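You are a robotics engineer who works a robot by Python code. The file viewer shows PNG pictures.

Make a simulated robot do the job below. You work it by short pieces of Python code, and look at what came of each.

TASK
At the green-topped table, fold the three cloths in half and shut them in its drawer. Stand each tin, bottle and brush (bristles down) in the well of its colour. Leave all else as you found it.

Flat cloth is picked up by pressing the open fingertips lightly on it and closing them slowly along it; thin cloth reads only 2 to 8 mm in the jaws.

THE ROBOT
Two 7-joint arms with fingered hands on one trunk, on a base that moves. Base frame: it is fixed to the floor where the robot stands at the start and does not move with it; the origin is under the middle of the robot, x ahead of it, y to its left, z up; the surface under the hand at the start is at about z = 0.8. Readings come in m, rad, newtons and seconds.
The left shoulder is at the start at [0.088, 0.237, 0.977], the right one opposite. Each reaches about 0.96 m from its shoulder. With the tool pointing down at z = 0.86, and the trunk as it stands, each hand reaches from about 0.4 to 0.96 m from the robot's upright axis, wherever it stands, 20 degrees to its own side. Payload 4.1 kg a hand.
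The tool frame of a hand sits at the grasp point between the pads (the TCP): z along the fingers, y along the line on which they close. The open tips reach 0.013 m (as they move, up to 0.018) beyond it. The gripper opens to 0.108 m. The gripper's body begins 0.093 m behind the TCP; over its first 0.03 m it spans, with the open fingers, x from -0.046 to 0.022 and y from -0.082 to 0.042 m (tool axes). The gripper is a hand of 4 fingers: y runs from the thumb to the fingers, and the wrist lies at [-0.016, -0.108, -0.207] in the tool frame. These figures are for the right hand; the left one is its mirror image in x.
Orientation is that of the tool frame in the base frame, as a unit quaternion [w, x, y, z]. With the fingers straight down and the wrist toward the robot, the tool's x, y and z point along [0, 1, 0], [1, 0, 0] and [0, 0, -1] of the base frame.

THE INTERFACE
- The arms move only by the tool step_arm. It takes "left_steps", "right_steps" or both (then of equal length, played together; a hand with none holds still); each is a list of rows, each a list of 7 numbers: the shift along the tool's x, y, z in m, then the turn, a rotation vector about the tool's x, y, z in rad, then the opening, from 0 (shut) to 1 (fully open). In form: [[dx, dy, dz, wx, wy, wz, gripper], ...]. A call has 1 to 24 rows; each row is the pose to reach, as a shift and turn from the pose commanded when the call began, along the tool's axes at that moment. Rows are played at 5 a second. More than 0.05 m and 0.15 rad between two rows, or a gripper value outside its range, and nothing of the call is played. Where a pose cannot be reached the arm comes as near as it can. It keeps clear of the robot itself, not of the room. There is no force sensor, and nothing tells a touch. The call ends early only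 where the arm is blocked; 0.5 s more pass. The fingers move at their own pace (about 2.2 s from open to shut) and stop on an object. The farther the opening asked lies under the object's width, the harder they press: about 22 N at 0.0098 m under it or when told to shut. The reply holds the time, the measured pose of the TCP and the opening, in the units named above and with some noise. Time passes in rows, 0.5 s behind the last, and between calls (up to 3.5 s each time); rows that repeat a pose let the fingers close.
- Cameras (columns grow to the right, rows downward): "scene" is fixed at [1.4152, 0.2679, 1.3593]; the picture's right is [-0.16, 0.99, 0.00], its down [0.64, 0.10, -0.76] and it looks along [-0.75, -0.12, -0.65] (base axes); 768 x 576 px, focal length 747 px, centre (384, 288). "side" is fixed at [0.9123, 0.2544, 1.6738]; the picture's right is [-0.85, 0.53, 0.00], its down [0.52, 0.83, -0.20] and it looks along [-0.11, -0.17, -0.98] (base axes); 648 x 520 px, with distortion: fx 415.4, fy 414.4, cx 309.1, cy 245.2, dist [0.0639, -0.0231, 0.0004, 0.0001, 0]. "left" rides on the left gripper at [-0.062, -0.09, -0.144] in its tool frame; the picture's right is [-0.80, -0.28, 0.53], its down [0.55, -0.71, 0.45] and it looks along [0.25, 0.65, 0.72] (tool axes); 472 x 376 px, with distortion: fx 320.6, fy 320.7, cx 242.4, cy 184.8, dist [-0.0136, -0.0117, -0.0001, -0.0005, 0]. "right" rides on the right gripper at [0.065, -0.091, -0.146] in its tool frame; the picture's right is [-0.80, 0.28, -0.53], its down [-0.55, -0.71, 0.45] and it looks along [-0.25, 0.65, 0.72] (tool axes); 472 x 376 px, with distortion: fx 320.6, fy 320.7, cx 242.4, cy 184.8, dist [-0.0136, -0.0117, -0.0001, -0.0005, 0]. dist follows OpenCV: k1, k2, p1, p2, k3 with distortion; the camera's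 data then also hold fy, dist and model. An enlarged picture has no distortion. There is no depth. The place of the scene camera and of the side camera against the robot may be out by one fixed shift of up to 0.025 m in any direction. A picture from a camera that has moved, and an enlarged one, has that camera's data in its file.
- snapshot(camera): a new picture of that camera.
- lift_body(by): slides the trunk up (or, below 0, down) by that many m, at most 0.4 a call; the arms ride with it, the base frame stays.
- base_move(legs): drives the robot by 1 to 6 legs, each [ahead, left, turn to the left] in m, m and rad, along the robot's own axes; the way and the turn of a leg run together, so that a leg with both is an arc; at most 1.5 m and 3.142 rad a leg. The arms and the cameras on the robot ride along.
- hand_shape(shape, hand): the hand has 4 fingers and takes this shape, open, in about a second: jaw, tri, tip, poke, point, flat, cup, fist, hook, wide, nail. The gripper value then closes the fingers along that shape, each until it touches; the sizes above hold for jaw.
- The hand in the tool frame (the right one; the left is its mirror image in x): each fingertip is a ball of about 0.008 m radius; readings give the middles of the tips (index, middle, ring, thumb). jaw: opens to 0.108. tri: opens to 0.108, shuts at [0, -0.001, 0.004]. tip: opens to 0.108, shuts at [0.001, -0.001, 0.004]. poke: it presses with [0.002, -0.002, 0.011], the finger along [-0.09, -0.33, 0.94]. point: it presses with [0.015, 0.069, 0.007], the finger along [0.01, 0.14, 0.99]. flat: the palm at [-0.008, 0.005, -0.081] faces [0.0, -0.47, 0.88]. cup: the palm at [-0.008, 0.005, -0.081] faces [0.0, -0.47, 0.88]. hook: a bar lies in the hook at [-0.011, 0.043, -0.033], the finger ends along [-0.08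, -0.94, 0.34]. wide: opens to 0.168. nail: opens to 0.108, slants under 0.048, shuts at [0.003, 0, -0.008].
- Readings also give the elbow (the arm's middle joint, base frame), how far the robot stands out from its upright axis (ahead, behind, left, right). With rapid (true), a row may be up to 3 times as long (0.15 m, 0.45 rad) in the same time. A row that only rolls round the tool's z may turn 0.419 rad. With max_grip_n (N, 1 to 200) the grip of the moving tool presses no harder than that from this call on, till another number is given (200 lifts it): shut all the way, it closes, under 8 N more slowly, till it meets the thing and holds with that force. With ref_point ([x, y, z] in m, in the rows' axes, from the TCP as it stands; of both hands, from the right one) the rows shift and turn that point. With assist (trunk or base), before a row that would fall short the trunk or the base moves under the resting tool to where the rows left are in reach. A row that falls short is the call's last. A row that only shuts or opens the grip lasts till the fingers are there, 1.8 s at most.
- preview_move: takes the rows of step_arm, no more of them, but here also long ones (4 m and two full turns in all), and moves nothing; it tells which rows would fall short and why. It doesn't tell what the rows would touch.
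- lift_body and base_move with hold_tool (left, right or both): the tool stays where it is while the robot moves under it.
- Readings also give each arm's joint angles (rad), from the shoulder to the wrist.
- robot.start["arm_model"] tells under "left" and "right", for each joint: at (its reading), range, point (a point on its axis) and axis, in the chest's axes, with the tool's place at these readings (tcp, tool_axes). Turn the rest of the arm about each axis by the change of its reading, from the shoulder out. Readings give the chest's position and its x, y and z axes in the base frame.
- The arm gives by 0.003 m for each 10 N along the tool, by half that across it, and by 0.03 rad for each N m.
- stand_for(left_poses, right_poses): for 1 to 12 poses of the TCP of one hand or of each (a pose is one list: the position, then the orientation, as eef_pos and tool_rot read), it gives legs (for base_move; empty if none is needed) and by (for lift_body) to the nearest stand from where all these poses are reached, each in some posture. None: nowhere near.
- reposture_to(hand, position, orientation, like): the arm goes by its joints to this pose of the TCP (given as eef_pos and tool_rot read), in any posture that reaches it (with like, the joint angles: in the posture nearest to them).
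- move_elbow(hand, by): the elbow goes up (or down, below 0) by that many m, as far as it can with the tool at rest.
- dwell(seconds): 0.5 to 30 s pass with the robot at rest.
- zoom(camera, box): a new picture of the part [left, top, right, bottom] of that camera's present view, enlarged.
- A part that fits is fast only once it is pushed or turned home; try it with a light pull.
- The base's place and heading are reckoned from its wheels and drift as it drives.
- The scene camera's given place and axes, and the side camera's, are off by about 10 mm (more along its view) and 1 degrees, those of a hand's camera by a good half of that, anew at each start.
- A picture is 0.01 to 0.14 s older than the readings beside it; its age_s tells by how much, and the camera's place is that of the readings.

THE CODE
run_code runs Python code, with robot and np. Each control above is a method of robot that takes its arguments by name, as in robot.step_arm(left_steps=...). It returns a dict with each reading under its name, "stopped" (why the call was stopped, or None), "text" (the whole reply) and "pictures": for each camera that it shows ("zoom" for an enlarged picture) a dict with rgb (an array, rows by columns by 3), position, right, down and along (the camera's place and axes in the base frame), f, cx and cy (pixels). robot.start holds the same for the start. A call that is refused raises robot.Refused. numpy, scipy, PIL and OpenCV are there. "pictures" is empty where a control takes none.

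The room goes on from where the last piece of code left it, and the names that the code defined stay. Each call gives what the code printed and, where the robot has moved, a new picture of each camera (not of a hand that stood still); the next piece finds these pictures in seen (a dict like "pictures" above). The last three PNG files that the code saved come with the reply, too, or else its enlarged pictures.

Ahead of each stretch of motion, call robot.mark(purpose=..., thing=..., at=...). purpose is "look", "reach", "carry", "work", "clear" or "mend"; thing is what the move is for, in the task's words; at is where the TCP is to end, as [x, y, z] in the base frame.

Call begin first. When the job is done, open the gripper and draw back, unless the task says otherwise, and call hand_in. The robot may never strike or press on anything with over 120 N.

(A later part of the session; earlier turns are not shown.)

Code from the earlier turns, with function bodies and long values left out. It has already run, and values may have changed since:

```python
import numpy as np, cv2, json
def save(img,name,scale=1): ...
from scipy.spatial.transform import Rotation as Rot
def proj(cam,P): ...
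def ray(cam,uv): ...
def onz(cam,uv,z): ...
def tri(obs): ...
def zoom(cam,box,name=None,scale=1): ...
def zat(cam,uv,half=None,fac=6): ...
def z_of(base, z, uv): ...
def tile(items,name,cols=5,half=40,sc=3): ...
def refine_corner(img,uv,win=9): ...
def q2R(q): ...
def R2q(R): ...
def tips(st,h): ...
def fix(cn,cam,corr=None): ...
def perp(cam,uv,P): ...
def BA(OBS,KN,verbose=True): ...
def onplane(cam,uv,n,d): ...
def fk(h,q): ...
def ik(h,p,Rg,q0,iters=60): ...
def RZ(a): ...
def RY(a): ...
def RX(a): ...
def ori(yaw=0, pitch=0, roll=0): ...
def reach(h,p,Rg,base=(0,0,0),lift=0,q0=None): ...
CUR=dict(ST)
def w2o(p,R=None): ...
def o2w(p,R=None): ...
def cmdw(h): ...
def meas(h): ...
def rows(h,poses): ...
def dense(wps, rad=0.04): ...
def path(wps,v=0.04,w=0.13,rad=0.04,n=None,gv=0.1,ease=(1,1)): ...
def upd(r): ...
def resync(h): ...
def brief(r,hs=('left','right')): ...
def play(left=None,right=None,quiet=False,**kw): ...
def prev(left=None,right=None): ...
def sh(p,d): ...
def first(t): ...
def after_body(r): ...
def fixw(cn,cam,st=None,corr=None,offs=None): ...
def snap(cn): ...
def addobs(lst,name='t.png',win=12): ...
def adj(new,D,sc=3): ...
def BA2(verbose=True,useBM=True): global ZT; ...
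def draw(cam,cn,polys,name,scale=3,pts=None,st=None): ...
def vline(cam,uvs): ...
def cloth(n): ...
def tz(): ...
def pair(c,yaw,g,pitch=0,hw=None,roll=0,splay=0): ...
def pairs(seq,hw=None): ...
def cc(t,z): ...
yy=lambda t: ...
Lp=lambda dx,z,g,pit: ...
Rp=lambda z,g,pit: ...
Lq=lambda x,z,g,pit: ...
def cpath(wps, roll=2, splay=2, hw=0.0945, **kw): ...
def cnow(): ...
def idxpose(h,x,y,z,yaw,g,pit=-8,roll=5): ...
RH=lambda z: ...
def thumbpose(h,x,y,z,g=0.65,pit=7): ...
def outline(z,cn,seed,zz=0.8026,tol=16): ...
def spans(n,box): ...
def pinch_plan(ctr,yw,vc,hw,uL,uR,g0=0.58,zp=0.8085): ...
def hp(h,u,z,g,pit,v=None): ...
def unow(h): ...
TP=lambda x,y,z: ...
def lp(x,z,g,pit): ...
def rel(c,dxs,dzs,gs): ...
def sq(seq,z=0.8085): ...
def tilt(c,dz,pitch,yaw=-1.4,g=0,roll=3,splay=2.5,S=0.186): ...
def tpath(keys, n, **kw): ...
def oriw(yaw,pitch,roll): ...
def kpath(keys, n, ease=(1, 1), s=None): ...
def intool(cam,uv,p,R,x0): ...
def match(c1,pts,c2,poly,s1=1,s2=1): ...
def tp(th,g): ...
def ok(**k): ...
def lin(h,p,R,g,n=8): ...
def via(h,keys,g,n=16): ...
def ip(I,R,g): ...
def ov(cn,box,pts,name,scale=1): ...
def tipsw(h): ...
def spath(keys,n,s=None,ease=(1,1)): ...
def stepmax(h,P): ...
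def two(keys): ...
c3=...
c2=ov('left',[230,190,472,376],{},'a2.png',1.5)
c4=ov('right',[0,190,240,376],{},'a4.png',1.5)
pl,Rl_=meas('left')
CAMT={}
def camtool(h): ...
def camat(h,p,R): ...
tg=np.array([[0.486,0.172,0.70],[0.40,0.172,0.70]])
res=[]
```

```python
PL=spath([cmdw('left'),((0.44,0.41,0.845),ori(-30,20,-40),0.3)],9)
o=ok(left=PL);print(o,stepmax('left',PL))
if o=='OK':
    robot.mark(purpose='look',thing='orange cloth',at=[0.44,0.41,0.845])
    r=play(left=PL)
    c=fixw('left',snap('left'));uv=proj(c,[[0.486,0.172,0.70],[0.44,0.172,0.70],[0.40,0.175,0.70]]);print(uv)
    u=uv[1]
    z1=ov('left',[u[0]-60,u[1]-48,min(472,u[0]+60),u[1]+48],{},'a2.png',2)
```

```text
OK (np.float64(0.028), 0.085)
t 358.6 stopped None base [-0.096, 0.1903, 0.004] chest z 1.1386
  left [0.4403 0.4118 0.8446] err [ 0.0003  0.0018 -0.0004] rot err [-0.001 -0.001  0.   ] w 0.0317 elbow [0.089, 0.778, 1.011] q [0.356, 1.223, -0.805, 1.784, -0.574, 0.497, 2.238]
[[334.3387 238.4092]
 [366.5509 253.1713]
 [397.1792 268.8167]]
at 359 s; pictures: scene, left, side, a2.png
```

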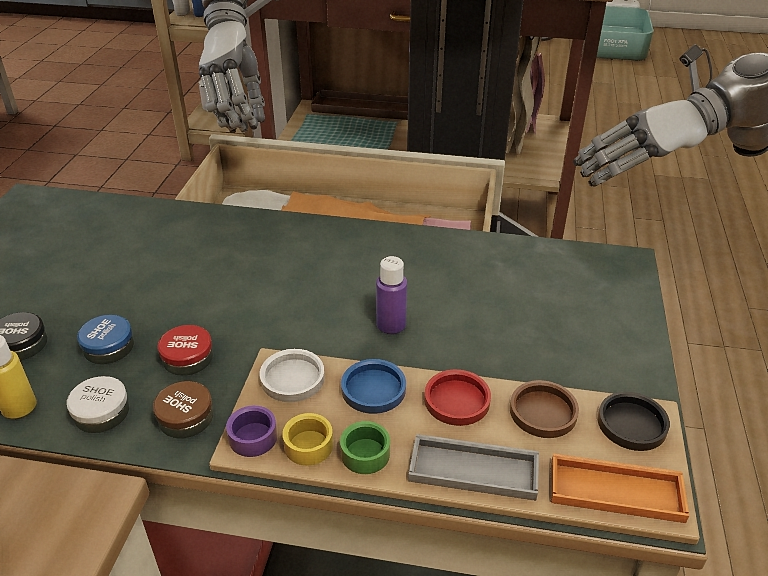

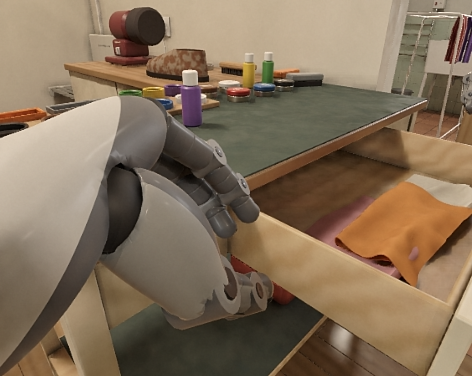

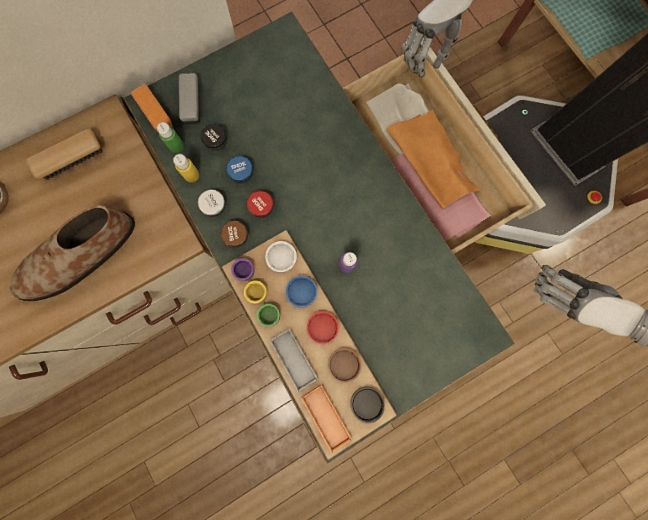

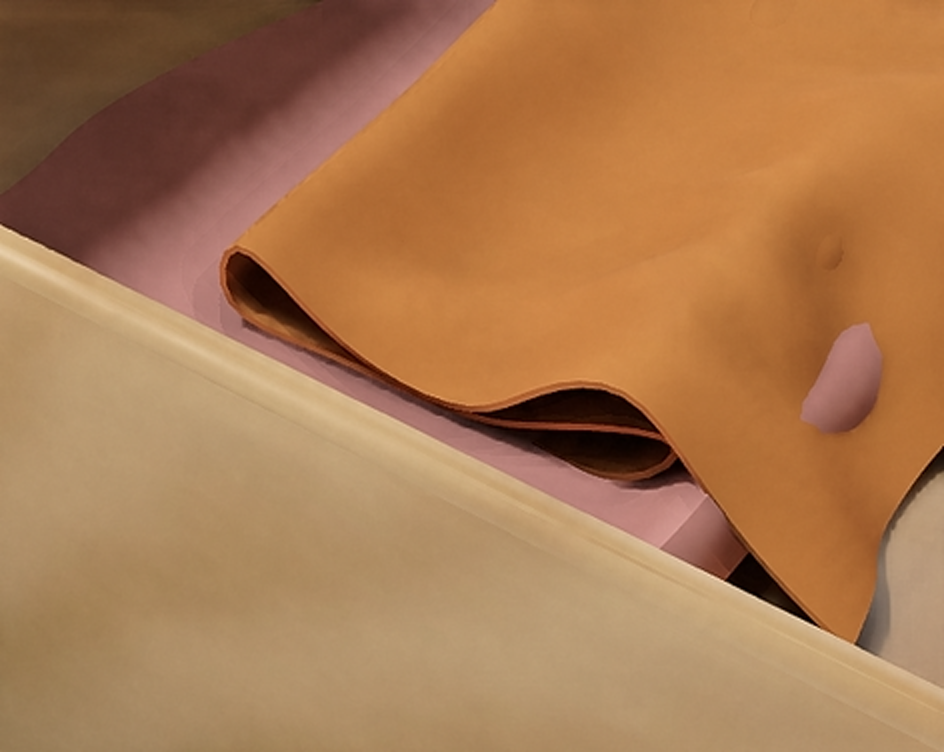

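```python
def ony(c,uv,y):
    d=ray(c,uv)[0];t=(y-c['position'][1])/d[1];return c['position']+t*d
print(tri([(z1,(238/2,247/2)),(c3,(442/1.3,637/1.3))]))
for nm,uv,y in [('loop top',(238,247),.172),('loop out',(221,275),.172),('loop bot',(245,320),.172),('mid',(380,378),.172),('mid2',(480,412),.172),('bump',(580,383),.174),('tuck out',(678,455),.169),('tuck bot',(635,477),.169),('tuck end',(532,437),.167),('top corner',(855,645),.183)]:
    print(nm,ony(z1,np.array(uv)/2,y).round(4))
z4=ov('right',[130,215,250,311],{},'a4.png',2)
z5=ov('side',[378,105,438,153],{},'a5.png',1.3)
```

```text
(array([0.4851, 0.1722, 0.7026]), [0.0019524910433779412, 0.0019524910433779312])
loop top [0.4832 0.172  0.704 ]
loop out [0.4854 0.172  0.6969]
loop bot [0.4796 0.172  0.6901]
mid [0.4545 0.172  0.6912]
mid2 [0.4374 0.172  0.6937]
bump [0.4231 0.174  0.7089]
tuck out [0.4076 0.169  0.7003]
tuck bot [0.4127 0.169  0.6927]
tuck end [0.4298 0.167  0.6897]
top corner [0.3749 0.183  0.6922]
at 359 s; pictures: a4.png, a5.png
```

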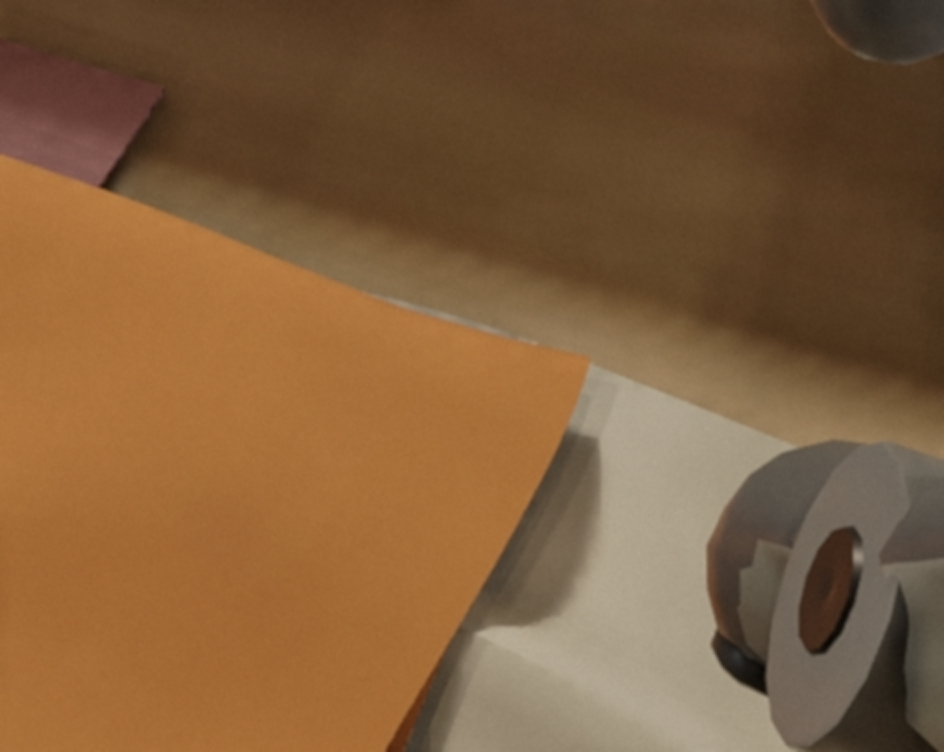

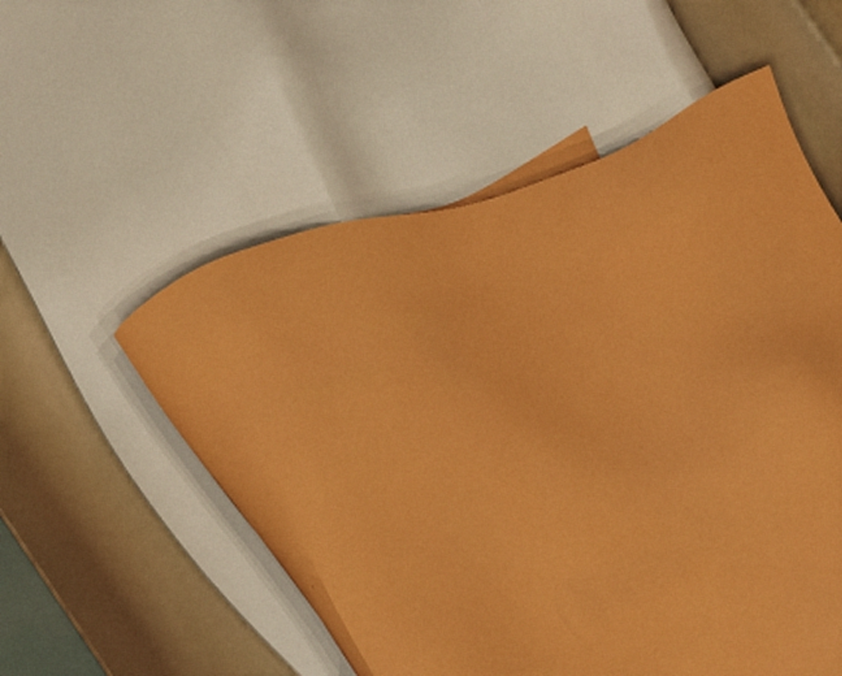

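```python
for uv in [(115,335),(180,425),(250,520),(330,625)]:
    print(onz(z5,np.array(uv)/1.3,0.697))
for uv in [(442,637),(415,605),(385,567)]:
    print(onz(c3,np.array(uv)/1.3,0.698))
def fp(h,xf,y,z,R,g):
    # pose with the finger balls' line fixed at xf
    return (np.array([xf,y,z])-R[:,1]*(0.008+0.054*g),R,g)
RL=oriw(-1,3,0);RR=oriw(3,3,0)
xl,xr=0.4985,0.4985
def approach(h,xf,y,R,mid):
    return spath([cmdw(h),mid,fp(h,xf+0.002,y,0.75,R,0.32),fp(h,xf,y,0.7035,R,0.30)],18,s=[0,5,11,15.5])
PL=approach('left',xl,0.153,RL,((0.455,0.27,0.85),ori(-18,13,-24),0.3))
PR=approach('right',xr,-0.057,RR,((0.425,-0.085,0.83),oriw(-3,8,13),0.3))
print(stepmax('left',PL),stepmax('right',PR))
def closing(h,xf,y,R):
    return [fp(h,xf,y,z,R,g) for g,z in ((0.27,0.7032),(0.225,0.7032),(0.18,0.7032),(0.135,0.7035),(0.09,0.7045),(0.045,0.706),(0,0.707),(0,0.707))]
CL=closing('left',xl,0.153,RL);CR=closing('right',xr,-0.057,RR)
print(ok(left=PL,right=PR)); print([p[0].round(3).tolist() for p in PL])
```

```text
[[ 0.4831 -0.0782  0.697 ]]
[[ 0.483  -0.0572  0.697 ]]
[[ 0.4827 -0.0351  0.697 ]]
[[ 0.4819 -0.0106  0.697 ]]
[[0.4848 0.173  0.698 ]]
[[0.4862 0.1563 0.698 ]]
[[0.4872 0.1368 0.698 ]]
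(np.float64(0.031), 0.12) (np.float64(0.019), 0.056)
OK
[[0.441, 0.398, 0.846], [0.443, 0.375, 0.848], [0.446, 0.347, 0.849], [0.449, 0.32, 0.85], [0.452, 0.295, 0.85], [0.455, 0.272, 0.85], [0.458, 0.249, 0.846], [0.462, 0.224, 0.833], [0.466, 0.2, 0.814], [0.47, 0.179, 0.793], [0.473, 0.163, 0.772], [0.475, 0.154, 0.755], [0.475, 0.153, 0.742], [0.475, 0.153, 0.731], [0.475, 0.153, 0.721], [0.475, 0.153, 0.712], [0.475, 0.153, 0.705], [0.474, 0.153, 0.702]]
at 359 s; pictures: scene, side
```

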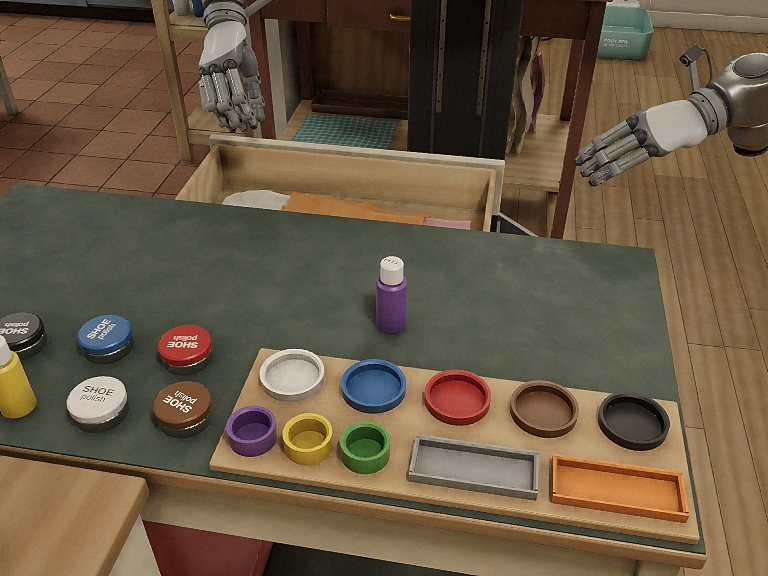

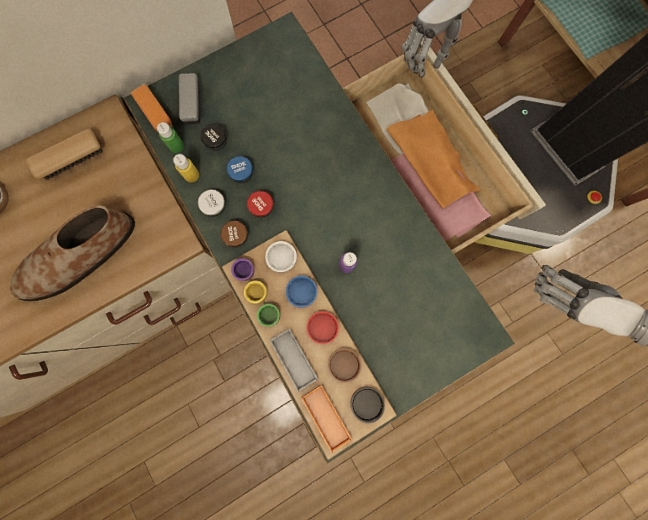

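```python
RL=oriw(-1,3,0);RR=oriw(0,3,0)
xl,xr=0.4975,0.4945
PL=approach('left',xl,0.152,RL,((0.455,0.27,0.85),ori(-18,13,-24),0.3))
PR=approach('right',xr,-0.057,RR,((0.425,-0.085,0.83),oriw(-3,8,13),0.3))
o=ok(left=PL,right=PR);print(o)
if o=='OK':
    robot.mark(purpose='mend',thing='orange cloth',at=[0.473,0.152,0.702])
    r=play(left=PL,right=PR)
    print(tipsw('left'),tipsw('right'))
    c2=ov('left',[170,170,370,330],{},'a2.png',1.5)
    c4=ov('right',[110,170,310,330],{},'a4.png',1.5)
```

```text
OK
t 362.7 stopped None base [-0.096, 0.1903, 0.004] chest z 1.1394
  left [0.4734 0.1532 0.7033] err [0.0001 0.0007 0.001 ] rot err [ 0.004 -0.    -0.   ] w 0.0336 elbow [0.382, 0.432, 1.127] q [1.534, 0.347, -2.157, 1.887, 0.49, -1.187, 2.4]
  right [ 0.4688 -0.056   0.7032] err [-0.0015  0.001   0.0009] rot err [-0.    -0.001 -0.004] w 0.0336 elbow [0.17, -0.344, 0.976] q [0.539, 1.028, -0.833, 1.972, -2.669, 1.121, -2.07]
[[0.4978 0.1435 0.7002]
 [0.4976 0.1622 0.7007]
 [0.4989 0.1808 0.7043]
 [0.4477 0.1557 0.6981]] [[ 0.4928 -0.0472  0.7009]
 [ 0.4927 -0.0663  0.7   ]
 [ 0.4924 -0.0844  0.7043]
 [ 0.4466 -0.0576  0.7001]]
at 363 s; pictures: scene, right, left, side, a2.png, a4.png
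```

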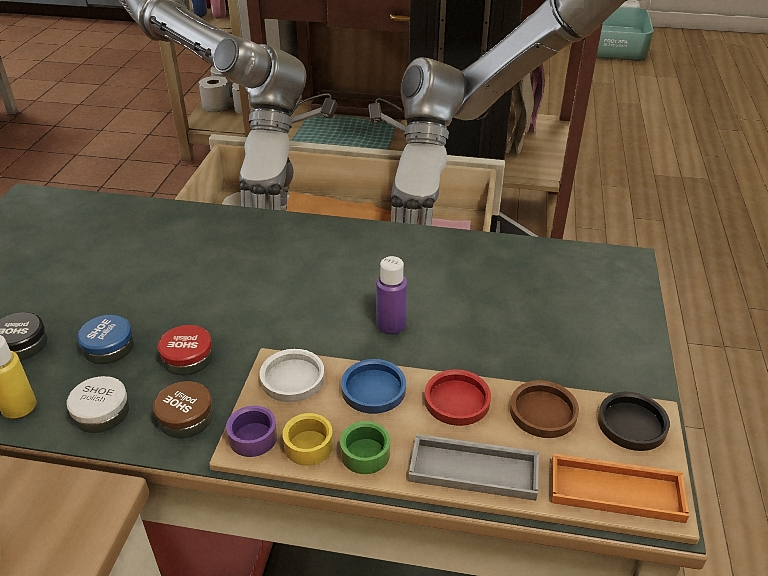

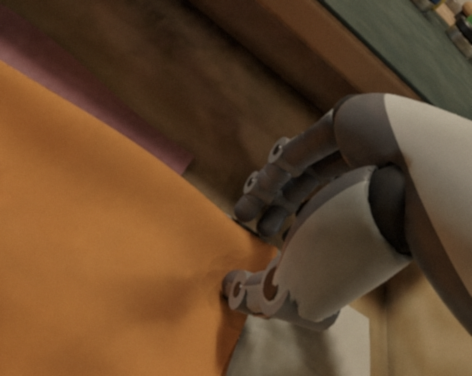

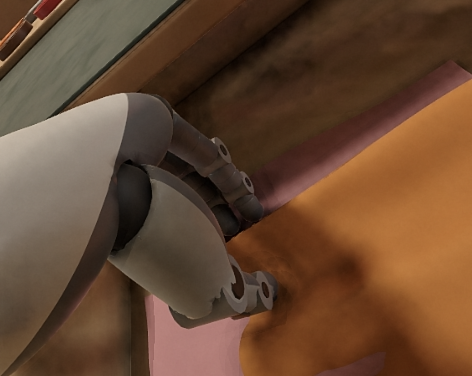

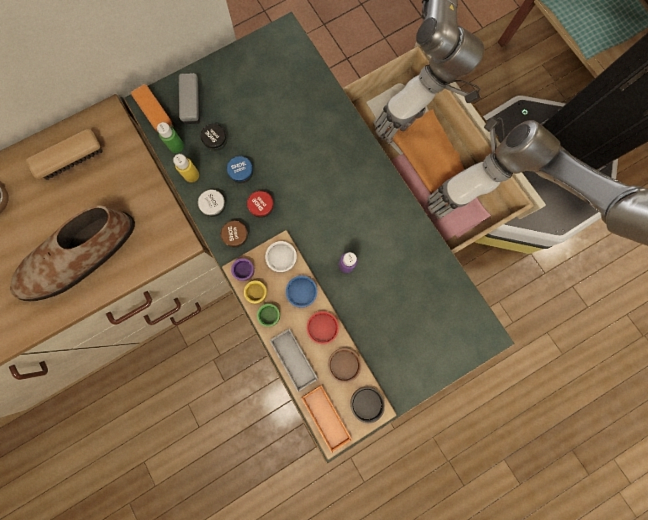

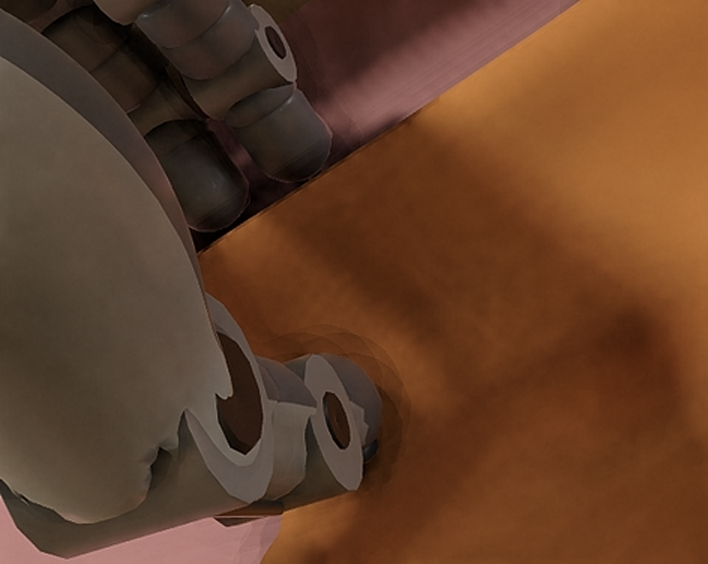

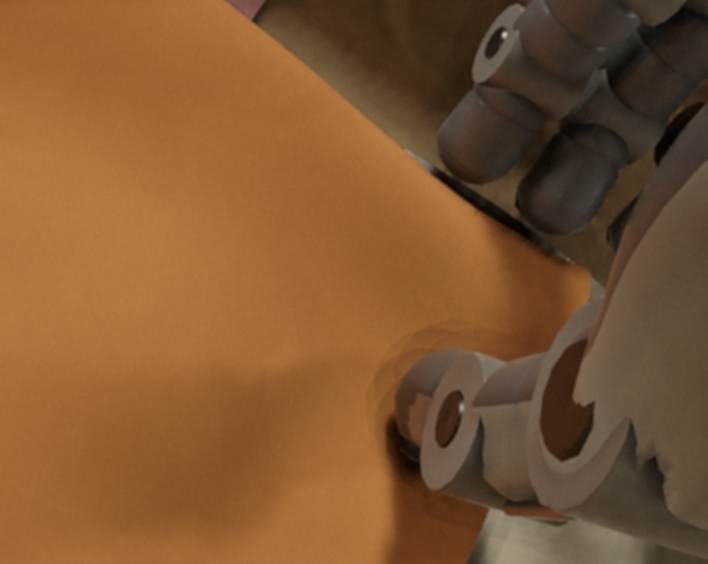

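```python
def closing(h,xf,y,R,z0):
    return [fp(h,xf,y,z0+dz,R,g) for g,dz in ((0.30,0),(0.26,0),(0.215,0),(0.17,0),(0.125,0.0003),(0.08,0.001),(0.04,0.002),(0,0.003),(0,0.003),(0,0.003))]
CL=closing('left',xl-0.001,0.152,RL,0.7025);CR=closing('right',xr-0.001,-0.057,RR,0.7005)
o=ok(left=CL,right=CR);print(o)
if o=='OK':
    r=play(left=CL,right=CR)
    print(CUR['left_fingertips'],CUR['right_fingertips'])
    c2=ov('left',[170,170,370,330],{},'a2.png',1.5)
    c4=ov('right',[110,170,310,330],{},'a4.png',1.5)
```

```text
OK
t 365.3 stopped None base [-0.096, 0.1903, 0.004] chest z 1.1393
  left [0.4886 0.1522 0.7056] err [0.0001 0.     0.0005] rot err [ 0.005 -0.001  0.001] w 0.0 elbow [0.383, 0.433, 1.128] q [1.534, 0.354, -2.145, 1.854, 0.503, -1.159, 2.368]
  right [ 0.4836 -0.0564  0.7026] err [-0.0019  0.0006 -0.0005] rot err [-0.    -0.001 -0.004] w 0.0099 elbow [0.178, -0.339, 0.977] q [0.564, 1.014, -0.836, 1.927, -2.653, 1.103, -2.091]
[[-0.0102, 0.0028, 0.005], [0.0096, 0.0035, 0.0064], [0.0273, -0.0013, -0.0004], [-0.0004, -0.0112, 0.0051]] [[0.0088, 0.0079, 0.0029], [-0.0098, 0.0089, 0.0027], [-0.0283, 0.0068, 0.0002], [0.001, -0.0087, 0.0016]]
at 365 s; pictures: scene, right, left, side, a2.png, a4.png
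```

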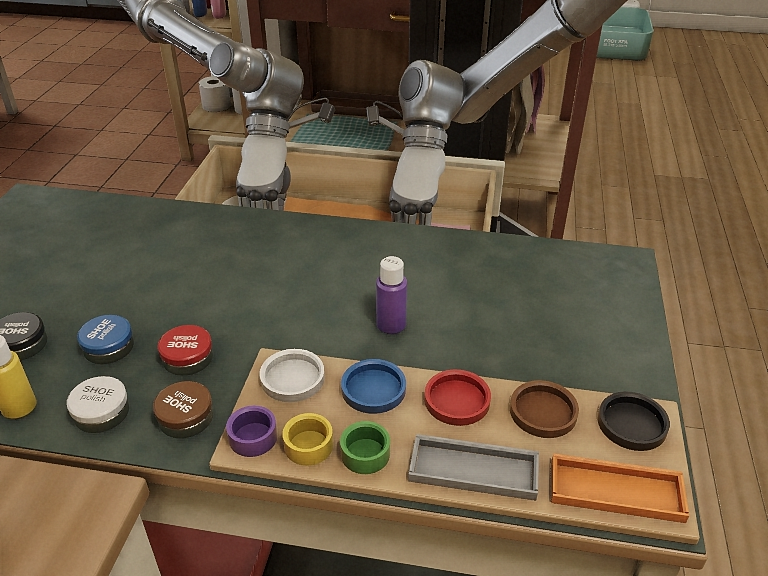

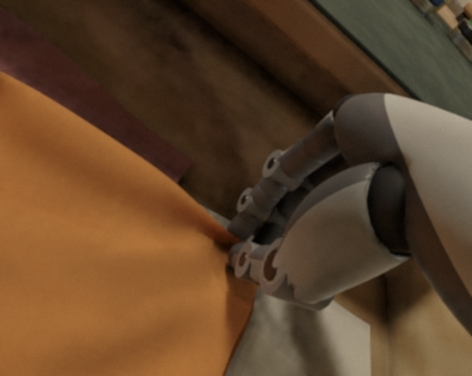

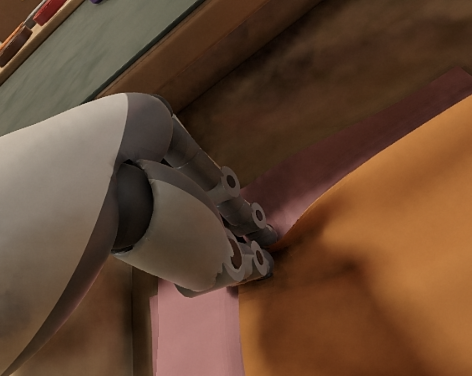

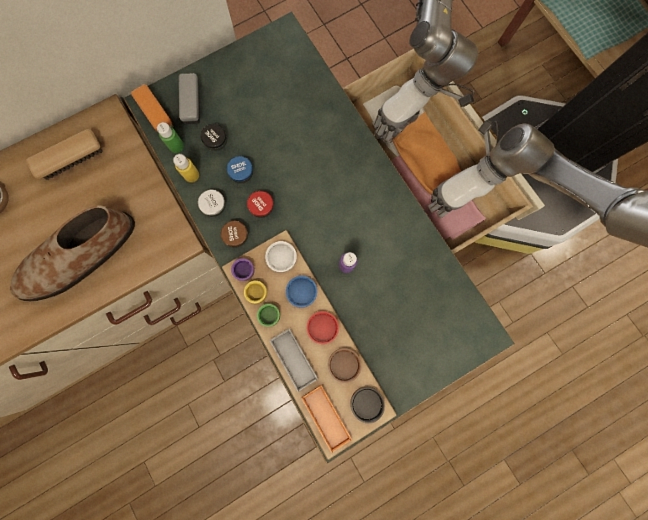

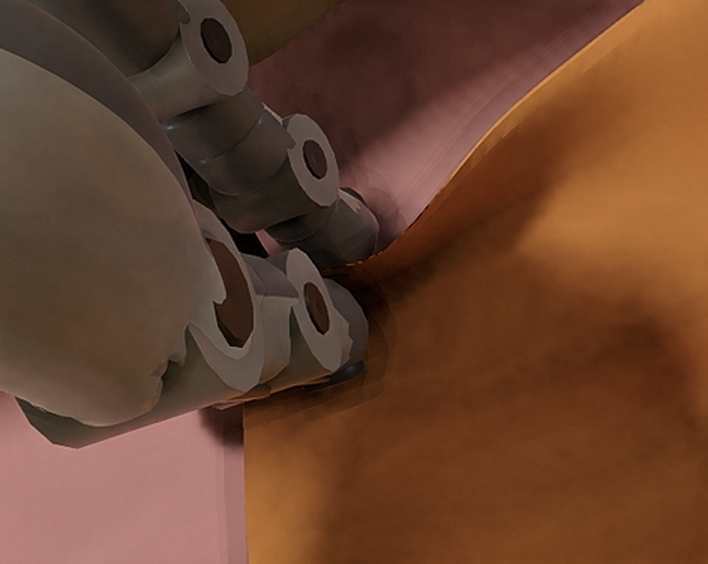

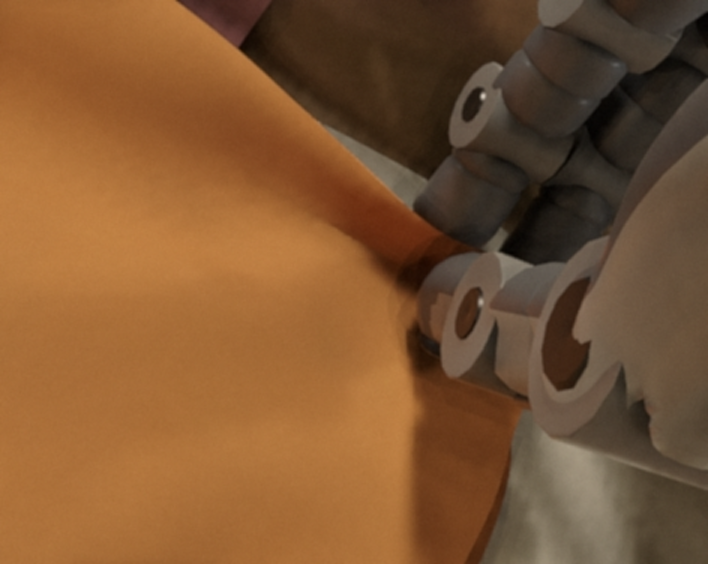

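```python
pl,_,_=cmdw('left');pr,_,_=cmdw('right')
PL=spath([cmdw('left'),(pl+[0.008,0,0.032],oriw(-1,6,-3),0)],6);PR=spath([cmdw('right'),(pr+[0.008,0,0.034],oriw(0,6,3),0)],6)
o=ok(left=PL,right=PR);print(o)
if o=='OK':
    r=play(left=PL,right=PR)
    print(CUR['left_fingertips'],CUR['right_fingertips'])
    c2=ov('left',[150,120,472,376],{},'a2.png',1.5)
    c4=ov('right',[30,120,352,376],{},'a4.png',1.5)
    c3=ov('side',[350,80,530,250],{},'a3.png',1.3)
```

```text
OK
t 367.9 stopped None base [-0.096, 0.1903, 0.004] chest z 1.1391
  left [0.4965 0.1525 0.7371] err [-0.      0.0004 -0.    ] rot err [-0.001 -0.002  0.001] w 0.0 elbow [0.383, 0.45, 1.145] q [1.562, 0.41, -2.129, 1.915, 0.435, -1.175, 2.412]
  right [ 0.4922 -0.0565  0.7369] err [-0.0013  0.0005 -0.0002] rot err [ 0.003 -0.002 -0.001] w 0.0074 elbow [0.171, -0.351, 0.99] q [0.557, 1.061, -0.778, 1.972, -2.618, 1.063, -2.079]
[[-0.0086, 0.0018, 0.0047], [0.01, 0.0016, 0.0063], [0.0273, -0.0013, -0.0004], [0.0, -0.0119, 0.0044]] [[0.0077, 0.0082, 0.0026], [-0.009, 0.0087, 0.0039], [-0.028, 0.0049, -0.0005], [0.001, -0.0087, 0.0016]]
at 368 s; pictures: scene, right, left, side, a2.png, a4.png, a3.png
```

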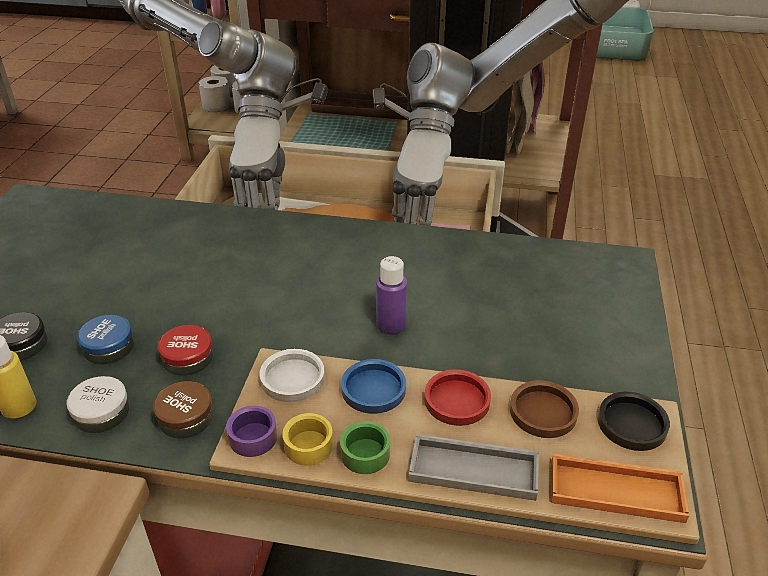

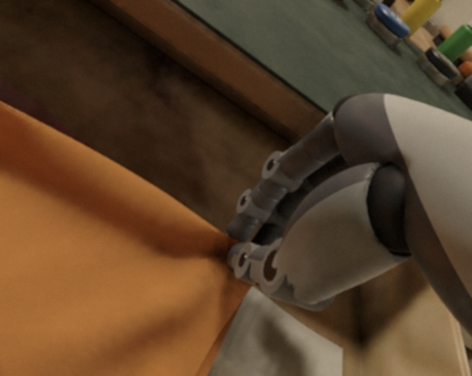

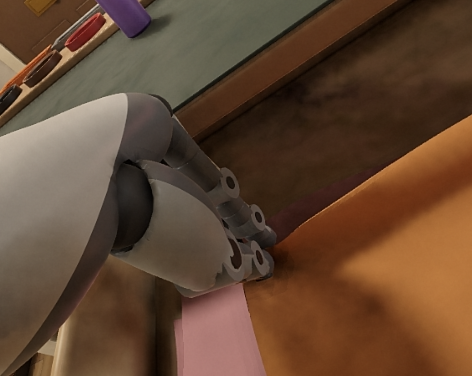

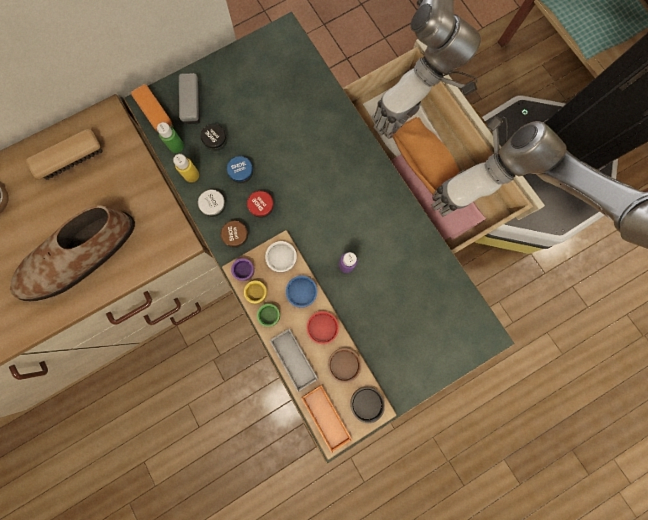

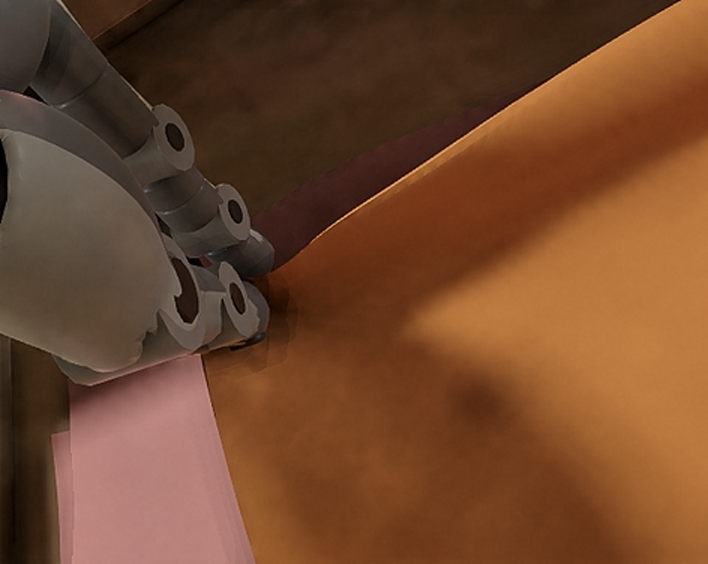

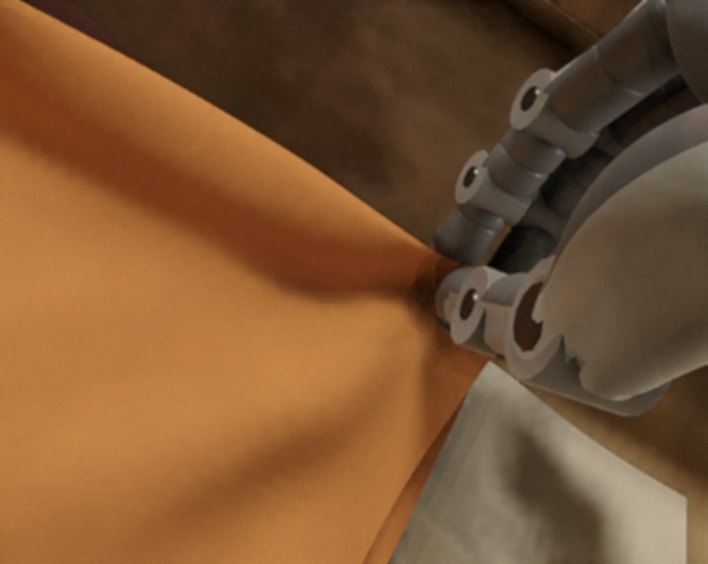

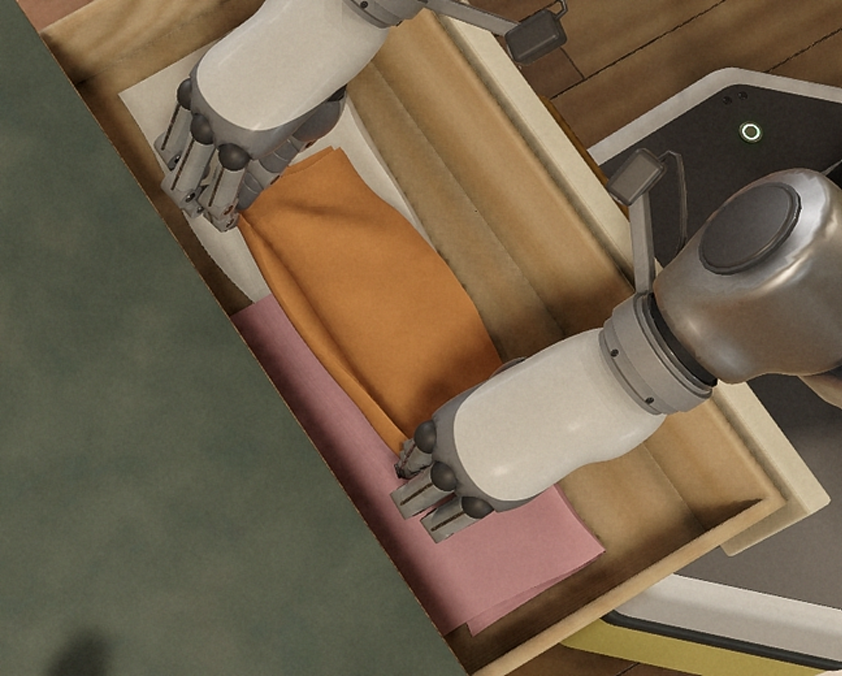

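```python
for nm,uv,z in [('pink under corner L',(471,633),0.688),('pink fold L',(605,551),0.697),('pink top edge R',(231,317),0.69),('pink side R',(272,293),0.69),('white corner',(119,95),0.689),('white edge',(160,160),0.689),('white edge',(196,237),0.689),('white edge',(252,302),0.689),('or hem R',(333,146),0.693),('or top R',(342,150),0.695),('or edge',(420,230),0.70),('or edge',(470,295),0.70),('or edge',(500,360),0.70)]:
    print(nm,onz(c3,np.array(uv)/1.3,z))
for uv in [(686,497),(620,460),(560,412),(490,362)]:
    print('white by right cam',onz(c4,np.array(uv)/1.5,0.689))
for uv in [(52,433),(70,390),(60,560),(260,215),(400,140),(520,100)]:
    print('pink by left cam',onz(c2,np.array(uv)/1.5,0.689))
```

```text
pink under corner L [[0.5077 0.247  0.688 ]]
pink fold L [[0.411  0.2487 0.697 ]]
pink top edge R [[ 0.5173 -0.0027  0.69  ]]
pink side R [[ 0.4858 -0.0023  0.69  ]]
white corner [[ 0.4919 -0.1711  0.689 ]]
white edge [[ 0.4948 -0.118   0.689 ]]
white edge [[ 0.5051 -0.0606  0.689 ]]
white edge [[ 0.4997 -0.0042  0.689 ]]
or hem R [[ 0.3954 -0.0649  0.693 ]]
or top R [[ 0.3931 -0.0588  0.695 ]]
or edge [[0.3854 0.015  0.7   ]]
or edge [[0.3843 0.068  0.7   ]]
or edge [[0.3939 0.1136 0.7   ]]
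white by right cam [[ 0.4926 -0.1739  0.689 ]]
white by right cam [[ 0.493  -0.1445  0.689 ]]
white by right cam [[ 0.498  -0.1181  0.689 ]]
white by right cam [[ 0.5018 -0.0884  0.689 ]]
pink by left cam [[0.5075 0.2472 0.689 ]]
pink by left cam [[0.5196 0.2375 0.689 ]]
pink by left cam [[0.4662 0.2484 0.689 ]]
pink by left cam [[0.545 0.146 0.689]]
pink by left cam [[0.542  0.0895 0.689 ]]
pink by left cam [[0.5311 0.0509 0.689 ]]
at 368 s; pictures: none, as the robot has not moved
```

```python
KL=[cmdw('left'),((0.49,0.152,0.79),oriw(-1,5,-4),0),((0.455,0.152,0.835),oriw(-1,2,-5),0),((0.385,0.152,0.838),oriw(-1,0,-5),0)]
KR=[cmdw('right'),((0.487,-0.057,0.79),oriw(-1,5,4),0),((0.452,-0.057,0.835),oriw(-1,2,5),0),((0.381,-0.057,0.838),oriw(-1,0,5),0)]
PL=spath(KL,15);PR=spath(KR,15)
o=ok(left=PL,right=PR);print(o,stepmax('left',PL))
if o=='OK':
    robot.mark(purpose='mend',thing='orange cloth',at=[0.385,0.152,0.838])
    r=play(left=PL,right=PR)
    print(CUR['left_fingertips'],CUR['right_fingertips'])
```

```text
OK (np.float64(0.017), 0.015)
t 371.4 stopped None base [-0.096, 0.1903, 0.004] chest z 1.1383
  left [0.3842 0.154  0.8384] err [-0.0008  0.002   0.0004] rot err [ 0.005 -0.004 -0.003] w 0.0 elbow [0.3759, 0.459, 1.231] q [1.752, 0.504, -2.03, 2.351, 0.625, -1.328, 2.517]
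  right [ 0.3789 -0.0561  0.8381] err [-0.0021  0.0009  0.0001] rot err [ 0.001  0.003 -0.003] w 0.0074 elbow [0.141, -0.393, 1.066] q [0.572, 1.295, -0.661, 2.356, -2.34, 1.29, -1.929]
[[-0.0086, 0.0018, 0.0047], [0.01, 0.0016, 0.0063], [0.0273, -0.0013, -0.0004], [-0.0008, -0.0108, 0.0039]] [[0.0077, 0.0082, 0.0026], [-0.009, 0.0087, 0.0039], [-0.028, 0.0049, -0.0005], [0.001, -0.0087, 0.0016]]
at 372 s; pictures: scene, right, left, side
```

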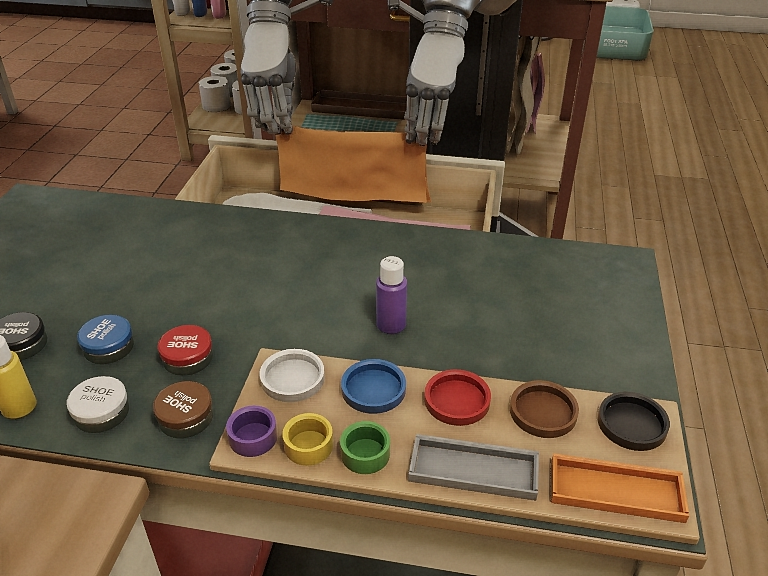

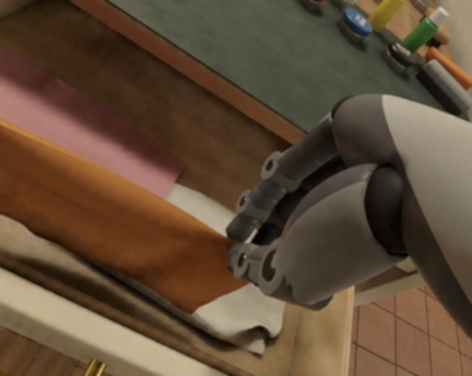

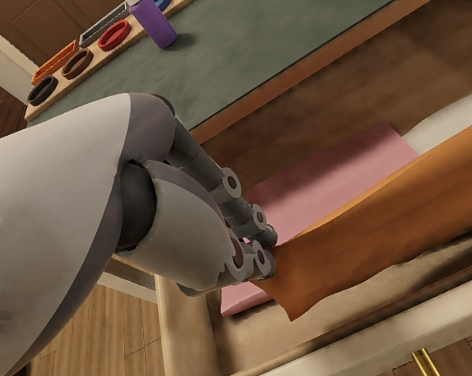

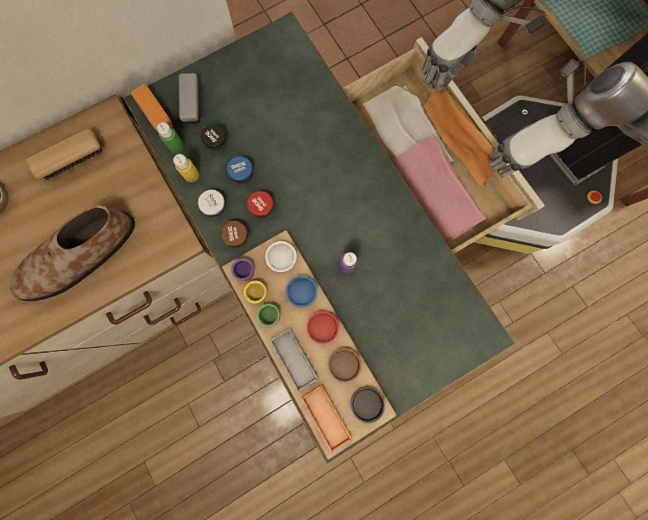

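```python
c1=ov('scene',[215,90,475,285],{},'a1.png',1.3)
c3=ov('side',[350,70,530,250],{},'a3.png',1.6)
c4=ov('right',[80,170,330,376],{},'a4.png',1.6)
```

```text
at 373 s; pictures: a1.png, a3.png, a4.png
```

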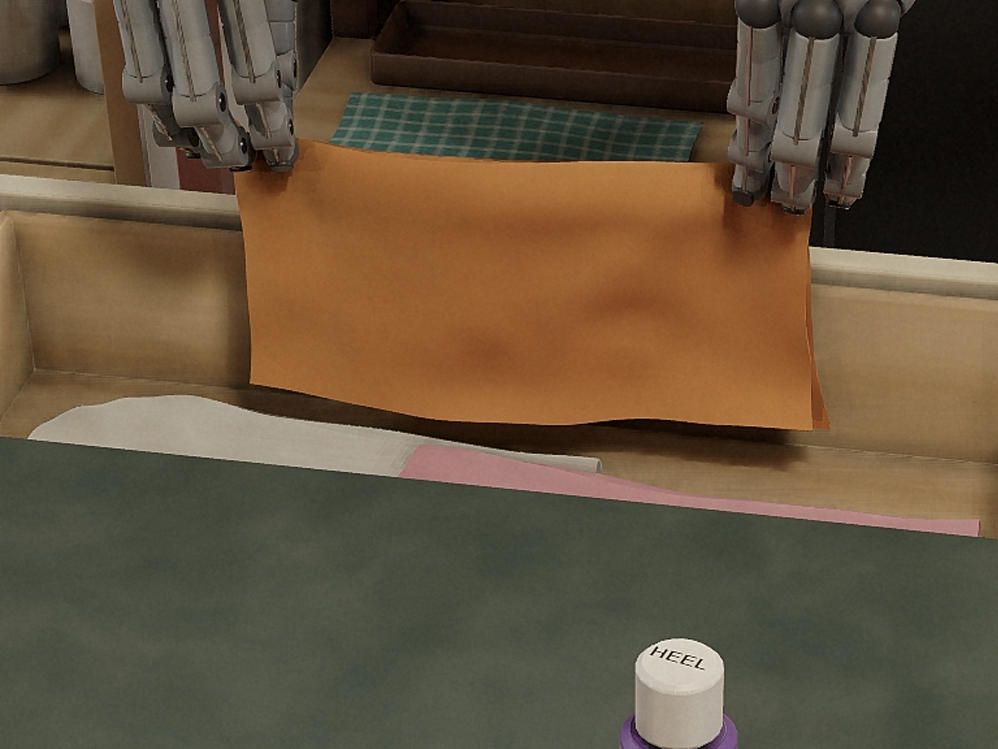

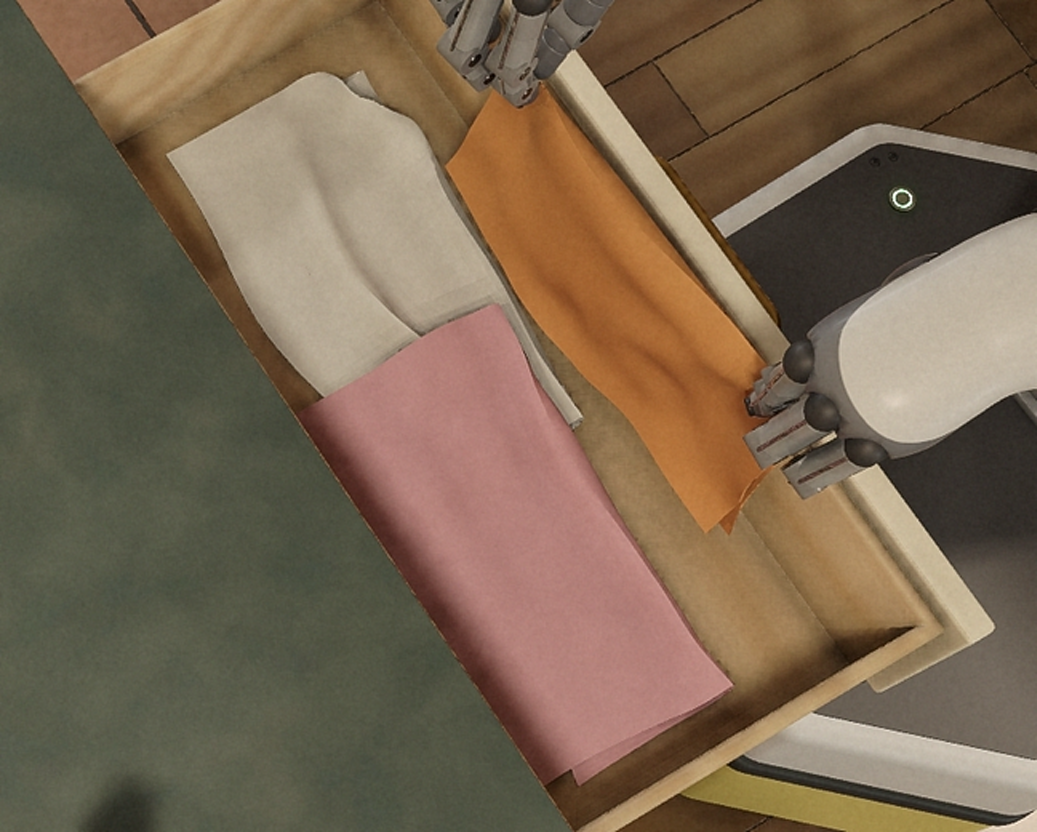

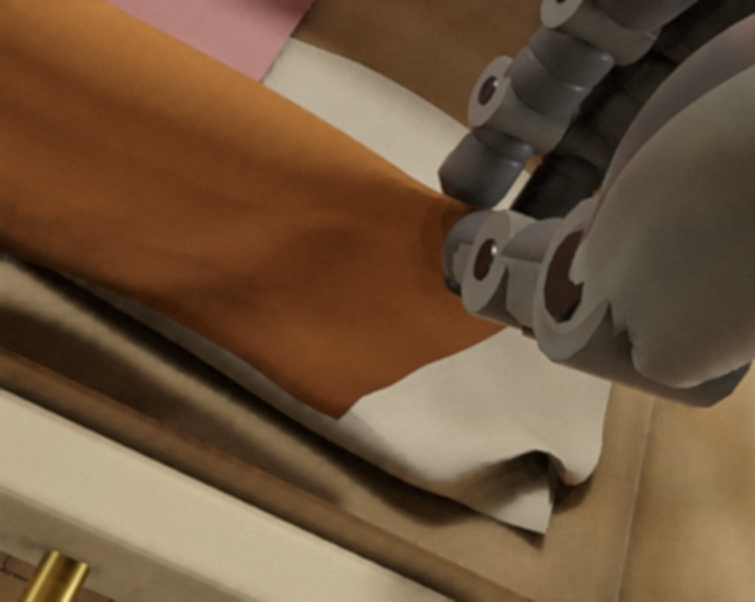

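```python
print('or far R',tri([(c1,(251/1.3,383/1.3)),(c3,(446/1.6,165/1.6))]))
print('or far L',tri([(c1,(813/1.3,430/1.3)),(c3,(707/1.6,533/1.6))]))
print('or near L',tri([(c1,(830/1.3,429/1.3)),(c3,(728/1.6,534/1.6))]))
print('or near R',tri([(c4,(339/1.6,418/1.6)),(c3,(446/1.6,165/1.6))]))
print('white low end',tri([(c4,(545/1.6,533/1.6)),(c3,(363/1.6,72/1.6))]))
print('white up end',tri([(c4,(597/1.6,470/1.6)),(c3,(318/1.6,73/1.6))]))
print('white fold L',tri([(c1,(600/1.3,459/1.3)),(c3,(582/1.6,418/1.6))]))
for uv in [(167,154),(240,290),(325,397),(318,150),(330,215),(365,278),(422,335),(440,170),(500,280)]:
    print(uv,onz(c3,np.array(uv)/1.6,0.692))
z5=ov('side',[355,75,455,175],{},'a5.png',1.6)
z6=ov('right',[215,270,305,366],{},'a6.png',1.6)
```

```text
or far R (array([ 0.3763, -0.0732,  0.7162]), [0.0002553245961755975, 0.0002553245961756721])
or far L (array([0.385 , 0.1745, 0.7221]), [4.97941546925378e-05, 4.979415469260517e-05])
or near L (array([0.3722, 0.1805, 0.7152]), [0.00011653175550629007, 0.00011653175550629907])
or near R (array([ 0.3719, -0.0742,  0.7081]), [0.0018364262845658496, 0.0018364262845658435])
white low end (array([ 0.3705, -0.1543,  0.6943]), [0.0011261161601644018, 0.0011261161601642804])
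white up end (array([ 0.395 , -0.1657,  0.6994]), [0.0015110594691673173, 0.0015110594691672885])
white fold L (array([0.3932, 0.0844, 0.7037]), [7.006835719518705e-05, 7.006835719523049e-05])
(167, 154) [[ 0.4925 -0.1707  0.692 ]]
(240, 290) [[ 0.5037 -0.0799  0.692 ]]
(325, 397) [[ 0.4995 -0.0023  0.692 ]]
(318, 150) [[ 0.4188 -0.1274  0.692 ]]
(330, 215) [[ 0.4356 -0.0908  0.692 ]]
(365, 278) [[ 0.4407 -0.0489  0.692 ]]
(422, 335) [[ 0.4333 -0.0041  0.692 ]]
(440, 170) [[ 0.3675 -0.0807  0.692 ]]
(500, 280) [[ 0.3777 -0.008   0.692 ]]
at 373 s; pictures: a5.png, a6.png
```

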